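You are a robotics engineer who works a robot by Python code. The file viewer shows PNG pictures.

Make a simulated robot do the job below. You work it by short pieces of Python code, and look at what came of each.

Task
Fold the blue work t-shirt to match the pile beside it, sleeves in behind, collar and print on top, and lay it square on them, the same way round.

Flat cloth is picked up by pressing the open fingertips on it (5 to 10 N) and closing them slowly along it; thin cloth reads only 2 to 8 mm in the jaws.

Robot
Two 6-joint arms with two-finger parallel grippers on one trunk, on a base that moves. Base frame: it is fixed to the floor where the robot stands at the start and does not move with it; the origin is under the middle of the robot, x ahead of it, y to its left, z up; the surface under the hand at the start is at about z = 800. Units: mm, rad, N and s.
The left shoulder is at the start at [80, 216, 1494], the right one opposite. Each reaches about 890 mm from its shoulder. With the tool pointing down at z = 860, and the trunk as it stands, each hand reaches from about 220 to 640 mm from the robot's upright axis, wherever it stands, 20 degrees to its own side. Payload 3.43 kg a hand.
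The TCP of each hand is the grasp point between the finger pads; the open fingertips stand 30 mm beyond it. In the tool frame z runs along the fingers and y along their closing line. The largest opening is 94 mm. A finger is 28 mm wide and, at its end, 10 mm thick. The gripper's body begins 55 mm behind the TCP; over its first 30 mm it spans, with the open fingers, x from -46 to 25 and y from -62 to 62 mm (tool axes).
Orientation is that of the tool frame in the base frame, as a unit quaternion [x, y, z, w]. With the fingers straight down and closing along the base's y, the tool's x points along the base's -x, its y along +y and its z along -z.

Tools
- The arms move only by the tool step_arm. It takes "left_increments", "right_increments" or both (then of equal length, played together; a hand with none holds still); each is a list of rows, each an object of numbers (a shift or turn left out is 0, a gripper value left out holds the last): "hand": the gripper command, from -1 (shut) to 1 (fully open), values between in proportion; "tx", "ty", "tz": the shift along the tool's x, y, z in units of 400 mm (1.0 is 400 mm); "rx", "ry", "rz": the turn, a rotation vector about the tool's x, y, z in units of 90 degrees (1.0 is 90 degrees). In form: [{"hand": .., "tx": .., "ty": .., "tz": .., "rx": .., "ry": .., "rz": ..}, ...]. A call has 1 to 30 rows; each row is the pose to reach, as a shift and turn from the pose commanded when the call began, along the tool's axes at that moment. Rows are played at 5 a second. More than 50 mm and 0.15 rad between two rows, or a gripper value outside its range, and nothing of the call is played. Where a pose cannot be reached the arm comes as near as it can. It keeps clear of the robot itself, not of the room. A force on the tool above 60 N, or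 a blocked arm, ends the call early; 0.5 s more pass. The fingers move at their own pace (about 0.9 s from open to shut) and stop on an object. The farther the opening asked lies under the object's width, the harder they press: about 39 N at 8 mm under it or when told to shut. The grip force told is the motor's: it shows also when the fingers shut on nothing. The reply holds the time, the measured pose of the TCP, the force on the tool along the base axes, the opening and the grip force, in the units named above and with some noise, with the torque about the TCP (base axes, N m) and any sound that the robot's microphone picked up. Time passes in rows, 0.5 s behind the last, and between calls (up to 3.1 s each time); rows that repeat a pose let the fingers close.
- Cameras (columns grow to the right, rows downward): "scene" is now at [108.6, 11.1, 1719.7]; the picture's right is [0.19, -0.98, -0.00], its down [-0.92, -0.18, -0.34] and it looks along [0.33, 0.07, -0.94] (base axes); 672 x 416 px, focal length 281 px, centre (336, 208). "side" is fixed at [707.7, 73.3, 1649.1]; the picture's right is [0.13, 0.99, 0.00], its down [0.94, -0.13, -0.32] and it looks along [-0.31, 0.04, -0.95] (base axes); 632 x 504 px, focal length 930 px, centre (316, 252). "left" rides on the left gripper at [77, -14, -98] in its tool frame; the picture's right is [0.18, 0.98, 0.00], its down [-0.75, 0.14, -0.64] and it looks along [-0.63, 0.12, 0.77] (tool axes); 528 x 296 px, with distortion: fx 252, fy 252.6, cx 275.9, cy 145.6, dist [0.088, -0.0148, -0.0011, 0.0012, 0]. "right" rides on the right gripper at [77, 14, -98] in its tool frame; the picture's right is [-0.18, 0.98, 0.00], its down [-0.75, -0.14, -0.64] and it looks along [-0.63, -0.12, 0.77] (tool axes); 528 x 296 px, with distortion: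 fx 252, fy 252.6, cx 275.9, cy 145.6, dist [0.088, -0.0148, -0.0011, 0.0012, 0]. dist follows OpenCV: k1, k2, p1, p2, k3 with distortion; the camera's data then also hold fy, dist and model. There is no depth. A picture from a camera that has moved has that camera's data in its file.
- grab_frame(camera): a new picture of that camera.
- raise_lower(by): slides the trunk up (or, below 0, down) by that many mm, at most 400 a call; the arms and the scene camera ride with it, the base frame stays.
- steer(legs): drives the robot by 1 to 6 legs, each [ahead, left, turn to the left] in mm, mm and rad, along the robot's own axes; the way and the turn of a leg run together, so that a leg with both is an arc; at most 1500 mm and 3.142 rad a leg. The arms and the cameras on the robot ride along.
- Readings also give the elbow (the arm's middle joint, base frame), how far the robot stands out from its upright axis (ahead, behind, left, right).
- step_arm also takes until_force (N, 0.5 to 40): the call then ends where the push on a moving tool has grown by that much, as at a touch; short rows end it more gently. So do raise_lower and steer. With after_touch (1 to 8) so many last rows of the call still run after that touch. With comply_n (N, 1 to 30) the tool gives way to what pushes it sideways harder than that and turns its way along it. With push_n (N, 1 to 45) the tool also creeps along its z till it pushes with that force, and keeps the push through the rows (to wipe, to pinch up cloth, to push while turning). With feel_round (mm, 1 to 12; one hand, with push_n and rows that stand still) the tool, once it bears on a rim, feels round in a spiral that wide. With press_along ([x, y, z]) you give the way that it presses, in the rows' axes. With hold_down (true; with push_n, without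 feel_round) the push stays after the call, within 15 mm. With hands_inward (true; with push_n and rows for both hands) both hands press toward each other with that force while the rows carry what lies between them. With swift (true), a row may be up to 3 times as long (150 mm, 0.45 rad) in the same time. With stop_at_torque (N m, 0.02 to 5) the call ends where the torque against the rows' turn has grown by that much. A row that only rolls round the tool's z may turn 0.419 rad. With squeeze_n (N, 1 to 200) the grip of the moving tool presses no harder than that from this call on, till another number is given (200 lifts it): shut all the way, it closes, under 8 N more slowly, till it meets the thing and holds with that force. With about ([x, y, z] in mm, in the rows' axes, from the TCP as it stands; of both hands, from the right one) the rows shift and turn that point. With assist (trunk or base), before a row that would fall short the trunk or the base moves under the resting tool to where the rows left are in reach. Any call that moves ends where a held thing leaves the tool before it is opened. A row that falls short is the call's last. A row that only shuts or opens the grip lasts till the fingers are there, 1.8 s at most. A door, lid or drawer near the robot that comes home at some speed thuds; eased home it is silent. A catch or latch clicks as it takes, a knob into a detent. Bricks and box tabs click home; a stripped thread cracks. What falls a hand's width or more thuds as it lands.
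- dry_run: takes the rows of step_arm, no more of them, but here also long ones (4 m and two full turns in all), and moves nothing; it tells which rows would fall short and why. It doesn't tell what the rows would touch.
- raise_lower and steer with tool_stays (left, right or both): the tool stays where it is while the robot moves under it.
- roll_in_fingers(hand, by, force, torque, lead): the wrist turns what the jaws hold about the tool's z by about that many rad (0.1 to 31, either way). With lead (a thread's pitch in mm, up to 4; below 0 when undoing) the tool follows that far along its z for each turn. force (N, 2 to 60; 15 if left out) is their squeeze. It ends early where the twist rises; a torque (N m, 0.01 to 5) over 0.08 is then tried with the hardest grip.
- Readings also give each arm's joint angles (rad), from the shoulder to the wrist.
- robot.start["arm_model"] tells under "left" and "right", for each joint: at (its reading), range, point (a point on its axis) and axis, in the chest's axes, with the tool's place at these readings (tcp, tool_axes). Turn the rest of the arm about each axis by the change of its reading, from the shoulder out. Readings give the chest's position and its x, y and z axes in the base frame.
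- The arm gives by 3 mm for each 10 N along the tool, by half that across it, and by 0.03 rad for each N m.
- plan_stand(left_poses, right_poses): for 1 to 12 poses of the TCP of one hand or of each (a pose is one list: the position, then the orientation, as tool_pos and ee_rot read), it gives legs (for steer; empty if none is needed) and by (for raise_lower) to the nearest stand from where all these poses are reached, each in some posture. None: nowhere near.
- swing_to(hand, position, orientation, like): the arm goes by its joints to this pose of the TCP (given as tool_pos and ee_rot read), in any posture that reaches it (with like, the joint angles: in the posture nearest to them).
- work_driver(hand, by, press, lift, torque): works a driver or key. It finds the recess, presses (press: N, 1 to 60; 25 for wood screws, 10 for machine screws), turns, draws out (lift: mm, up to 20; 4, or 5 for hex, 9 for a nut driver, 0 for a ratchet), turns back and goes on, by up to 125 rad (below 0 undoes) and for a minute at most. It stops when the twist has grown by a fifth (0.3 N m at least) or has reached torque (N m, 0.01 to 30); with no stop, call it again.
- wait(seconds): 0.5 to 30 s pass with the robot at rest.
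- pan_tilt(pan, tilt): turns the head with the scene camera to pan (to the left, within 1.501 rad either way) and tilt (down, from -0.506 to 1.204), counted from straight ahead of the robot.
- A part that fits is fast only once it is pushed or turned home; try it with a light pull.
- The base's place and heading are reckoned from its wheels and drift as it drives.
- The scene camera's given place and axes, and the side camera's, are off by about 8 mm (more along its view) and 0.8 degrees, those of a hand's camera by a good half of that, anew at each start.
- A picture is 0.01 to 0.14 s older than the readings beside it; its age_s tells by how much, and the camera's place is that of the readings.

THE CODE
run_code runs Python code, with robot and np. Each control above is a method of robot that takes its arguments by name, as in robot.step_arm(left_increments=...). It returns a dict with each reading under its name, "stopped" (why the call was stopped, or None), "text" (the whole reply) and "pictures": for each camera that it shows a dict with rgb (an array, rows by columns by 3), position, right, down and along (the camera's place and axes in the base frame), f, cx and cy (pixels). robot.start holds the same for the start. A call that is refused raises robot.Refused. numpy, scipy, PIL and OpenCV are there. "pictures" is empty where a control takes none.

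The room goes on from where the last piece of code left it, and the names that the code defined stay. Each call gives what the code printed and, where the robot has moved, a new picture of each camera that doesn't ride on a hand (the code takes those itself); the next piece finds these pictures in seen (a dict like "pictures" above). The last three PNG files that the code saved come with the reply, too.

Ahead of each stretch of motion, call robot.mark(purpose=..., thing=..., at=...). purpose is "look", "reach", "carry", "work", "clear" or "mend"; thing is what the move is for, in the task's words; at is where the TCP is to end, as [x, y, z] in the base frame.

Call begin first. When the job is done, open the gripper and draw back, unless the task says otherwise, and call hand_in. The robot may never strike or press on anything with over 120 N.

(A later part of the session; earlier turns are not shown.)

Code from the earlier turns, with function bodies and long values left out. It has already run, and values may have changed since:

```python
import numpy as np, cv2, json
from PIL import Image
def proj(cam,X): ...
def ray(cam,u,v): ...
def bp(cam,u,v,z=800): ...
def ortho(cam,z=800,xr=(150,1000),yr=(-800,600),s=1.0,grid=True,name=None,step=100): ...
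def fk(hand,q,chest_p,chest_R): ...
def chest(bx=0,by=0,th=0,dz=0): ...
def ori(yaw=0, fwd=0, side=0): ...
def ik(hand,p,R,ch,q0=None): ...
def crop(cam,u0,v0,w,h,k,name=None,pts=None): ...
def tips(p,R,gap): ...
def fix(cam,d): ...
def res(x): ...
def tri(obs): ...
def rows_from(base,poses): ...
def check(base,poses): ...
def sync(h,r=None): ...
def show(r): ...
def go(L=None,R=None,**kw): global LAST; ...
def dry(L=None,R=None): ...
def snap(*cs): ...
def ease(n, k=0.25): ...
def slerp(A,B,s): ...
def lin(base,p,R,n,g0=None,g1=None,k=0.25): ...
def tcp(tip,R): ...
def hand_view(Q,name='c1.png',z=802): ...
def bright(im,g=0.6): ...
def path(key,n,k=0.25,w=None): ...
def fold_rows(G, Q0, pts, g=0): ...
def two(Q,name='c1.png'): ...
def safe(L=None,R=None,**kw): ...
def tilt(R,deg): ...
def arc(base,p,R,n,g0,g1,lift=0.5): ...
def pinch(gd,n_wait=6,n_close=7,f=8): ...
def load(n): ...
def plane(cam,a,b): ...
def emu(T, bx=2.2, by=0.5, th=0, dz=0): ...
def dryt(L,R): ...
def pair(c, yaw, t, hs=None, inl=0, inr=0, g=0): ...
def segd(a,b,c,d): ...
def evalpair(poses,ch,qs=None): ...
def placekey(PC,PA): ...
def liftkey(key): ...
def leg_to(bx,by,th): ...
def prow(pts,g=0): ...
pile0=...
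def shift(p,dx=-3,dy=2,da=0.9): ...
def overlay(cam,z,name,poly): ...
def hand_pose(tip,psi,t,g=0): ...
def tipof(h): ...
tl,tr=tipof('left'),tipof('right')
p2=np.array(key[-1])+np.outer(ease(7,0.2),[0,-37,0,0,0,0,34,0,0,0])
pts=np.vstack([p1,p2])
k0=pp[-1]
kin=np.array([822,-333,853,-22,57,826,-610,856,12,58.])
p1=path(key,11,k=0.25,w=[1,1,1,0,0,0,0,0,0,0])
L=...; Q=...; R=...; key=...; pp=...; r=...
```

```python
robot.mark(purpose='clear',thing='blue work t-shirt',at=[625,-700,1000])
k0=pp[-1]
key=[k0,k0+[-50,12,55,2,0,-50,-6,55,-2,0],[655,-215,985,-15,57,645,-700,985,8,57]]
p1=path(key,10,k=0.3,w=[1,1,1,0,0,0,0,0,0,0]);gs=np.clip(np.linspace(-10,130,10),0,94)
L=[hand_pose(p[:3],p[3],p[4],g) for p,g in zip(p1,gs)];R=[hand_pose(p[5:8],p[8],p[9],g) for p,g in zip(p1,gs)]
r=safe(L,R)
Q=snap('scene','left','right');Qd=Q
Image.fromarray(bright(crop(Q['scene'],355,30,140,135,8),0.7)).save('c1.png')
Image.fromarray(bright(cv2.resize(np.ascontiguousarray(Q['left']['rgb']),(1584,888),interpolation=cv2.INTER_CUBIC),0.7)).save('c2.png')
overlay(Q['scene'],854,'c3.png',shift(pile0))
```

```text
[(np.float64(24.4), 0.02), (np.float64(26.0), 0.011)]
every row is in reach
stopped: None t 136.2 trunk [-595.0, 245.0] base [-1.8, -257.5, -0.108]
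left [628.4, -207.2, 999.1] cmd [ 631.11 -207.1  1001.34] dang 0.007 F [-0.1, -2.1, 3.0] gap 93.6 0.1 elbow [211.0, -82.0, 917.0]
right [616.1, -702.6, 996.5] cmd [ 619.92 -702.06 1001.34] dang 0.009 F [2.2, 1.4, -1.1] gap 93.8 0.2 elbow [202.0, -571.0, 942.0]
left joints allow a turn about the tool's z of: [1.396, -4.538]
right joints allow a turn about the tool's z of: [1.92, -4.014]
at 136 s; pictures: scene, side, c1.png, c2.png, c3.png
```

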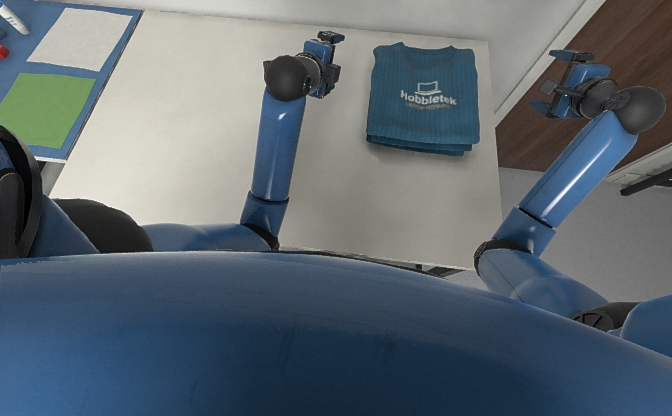

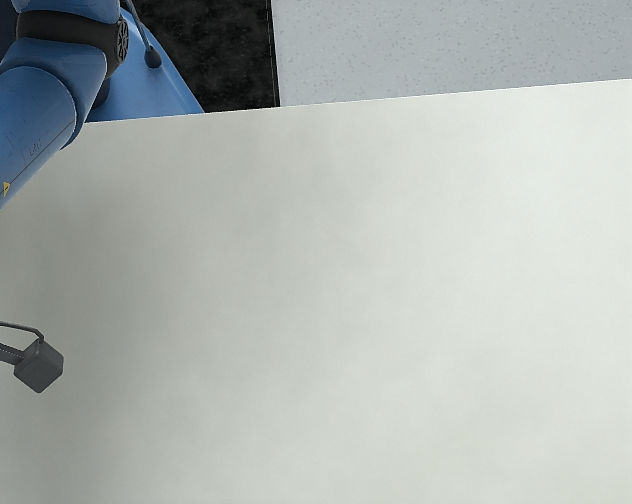

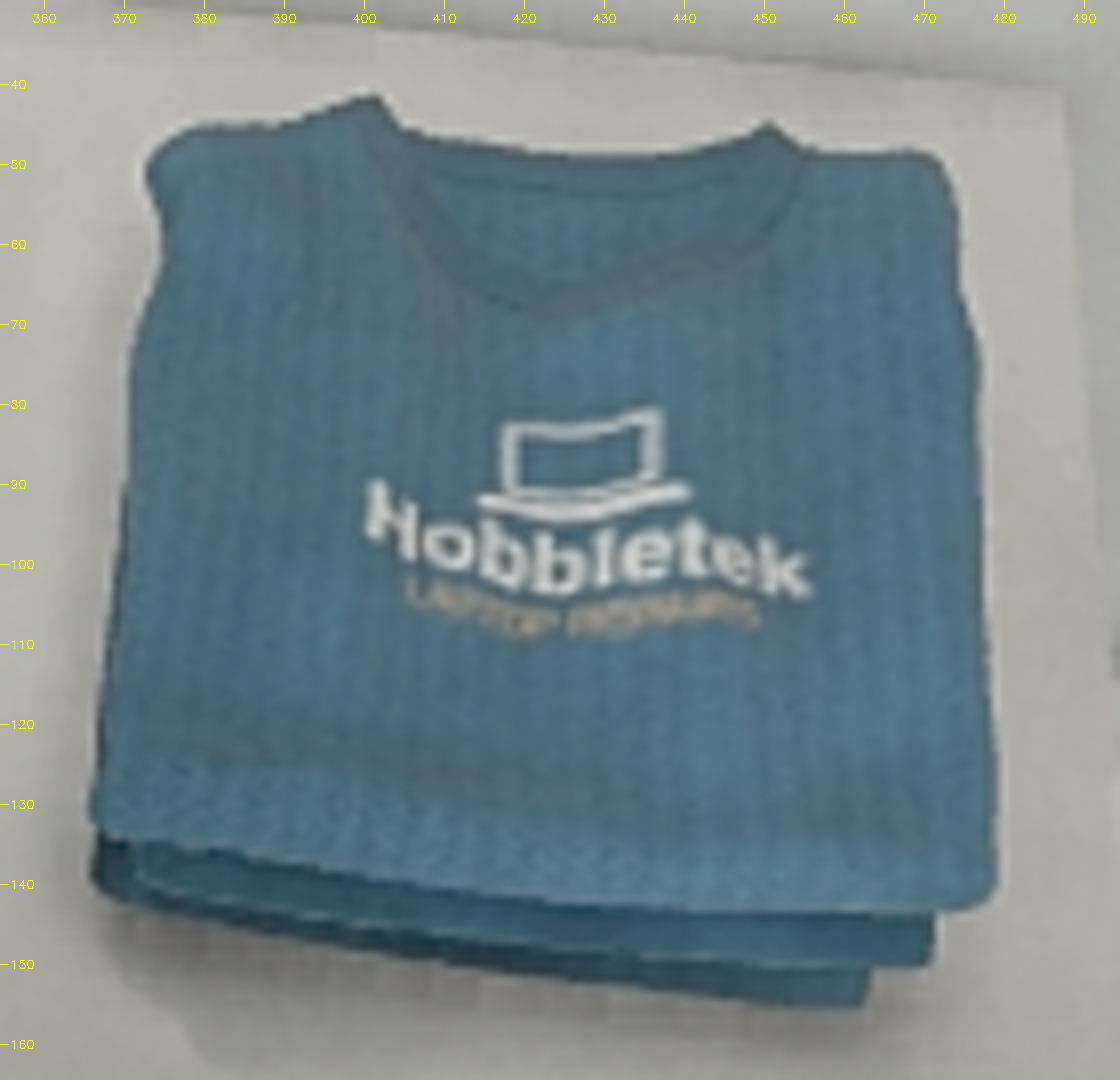

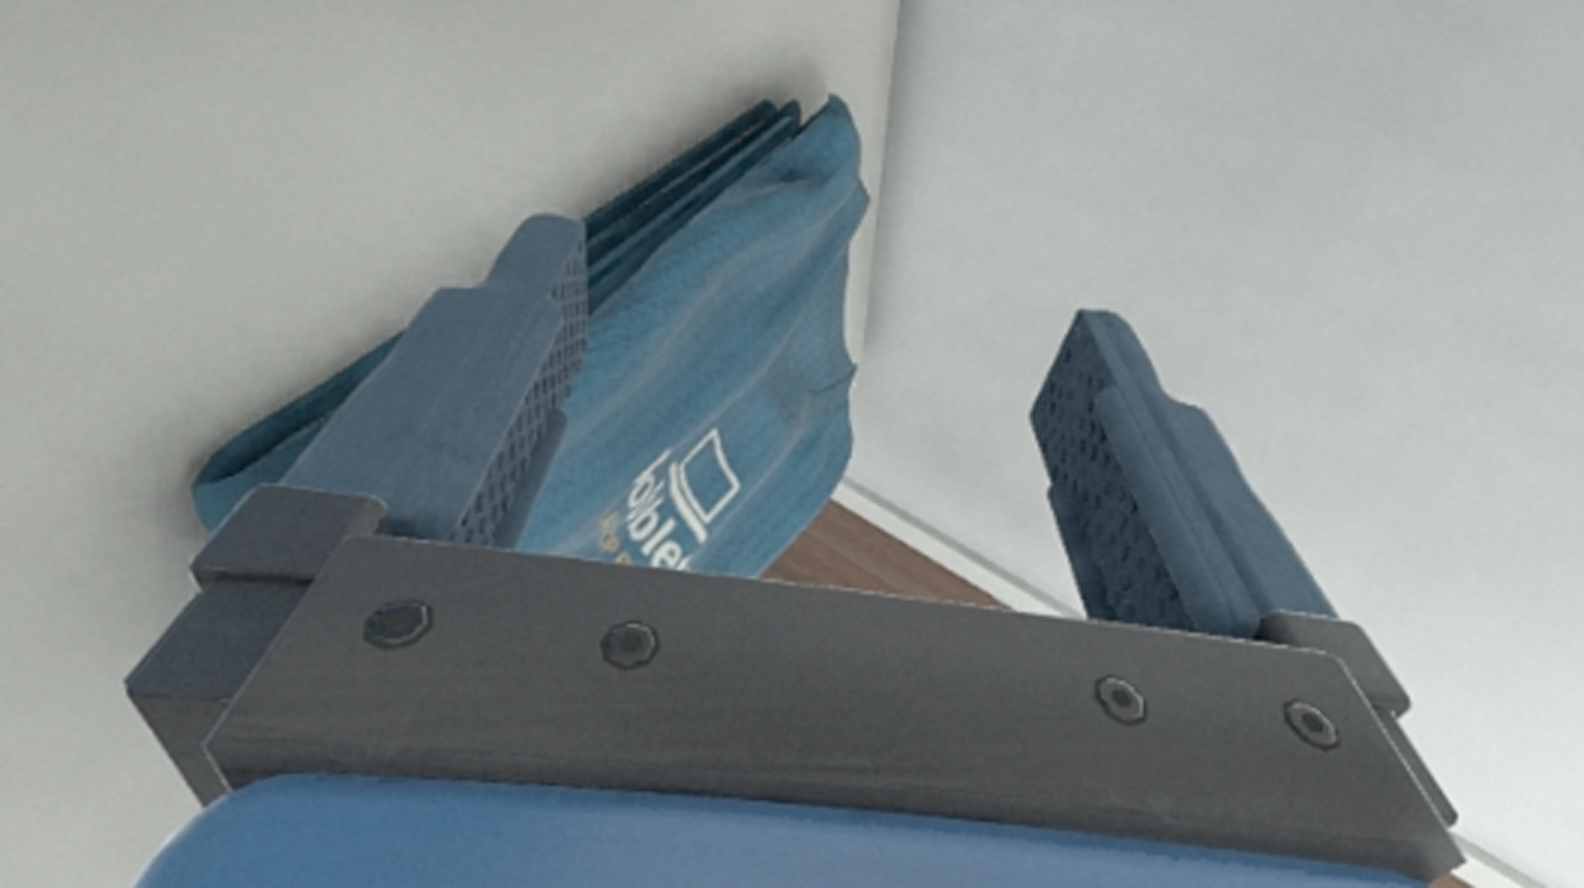

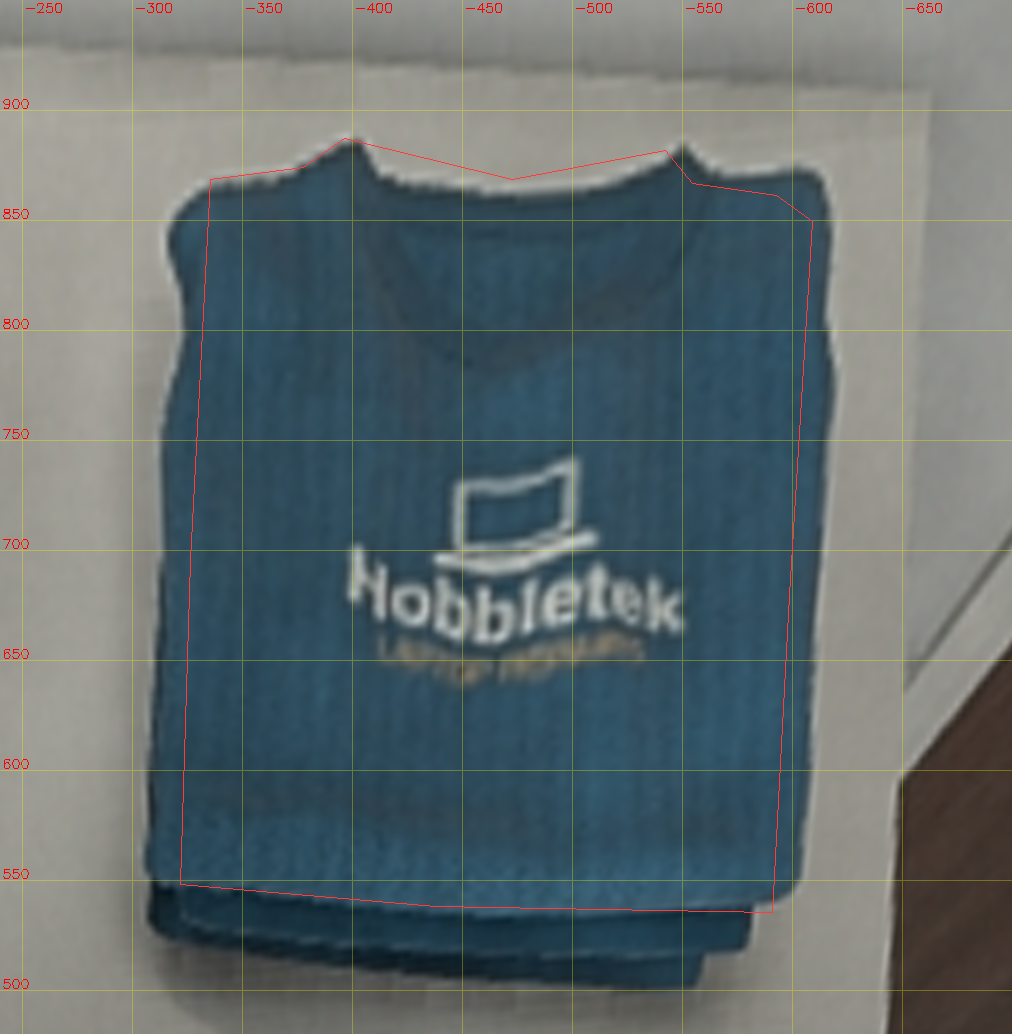

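Request:
hand_in()

```text
Handed in.
```

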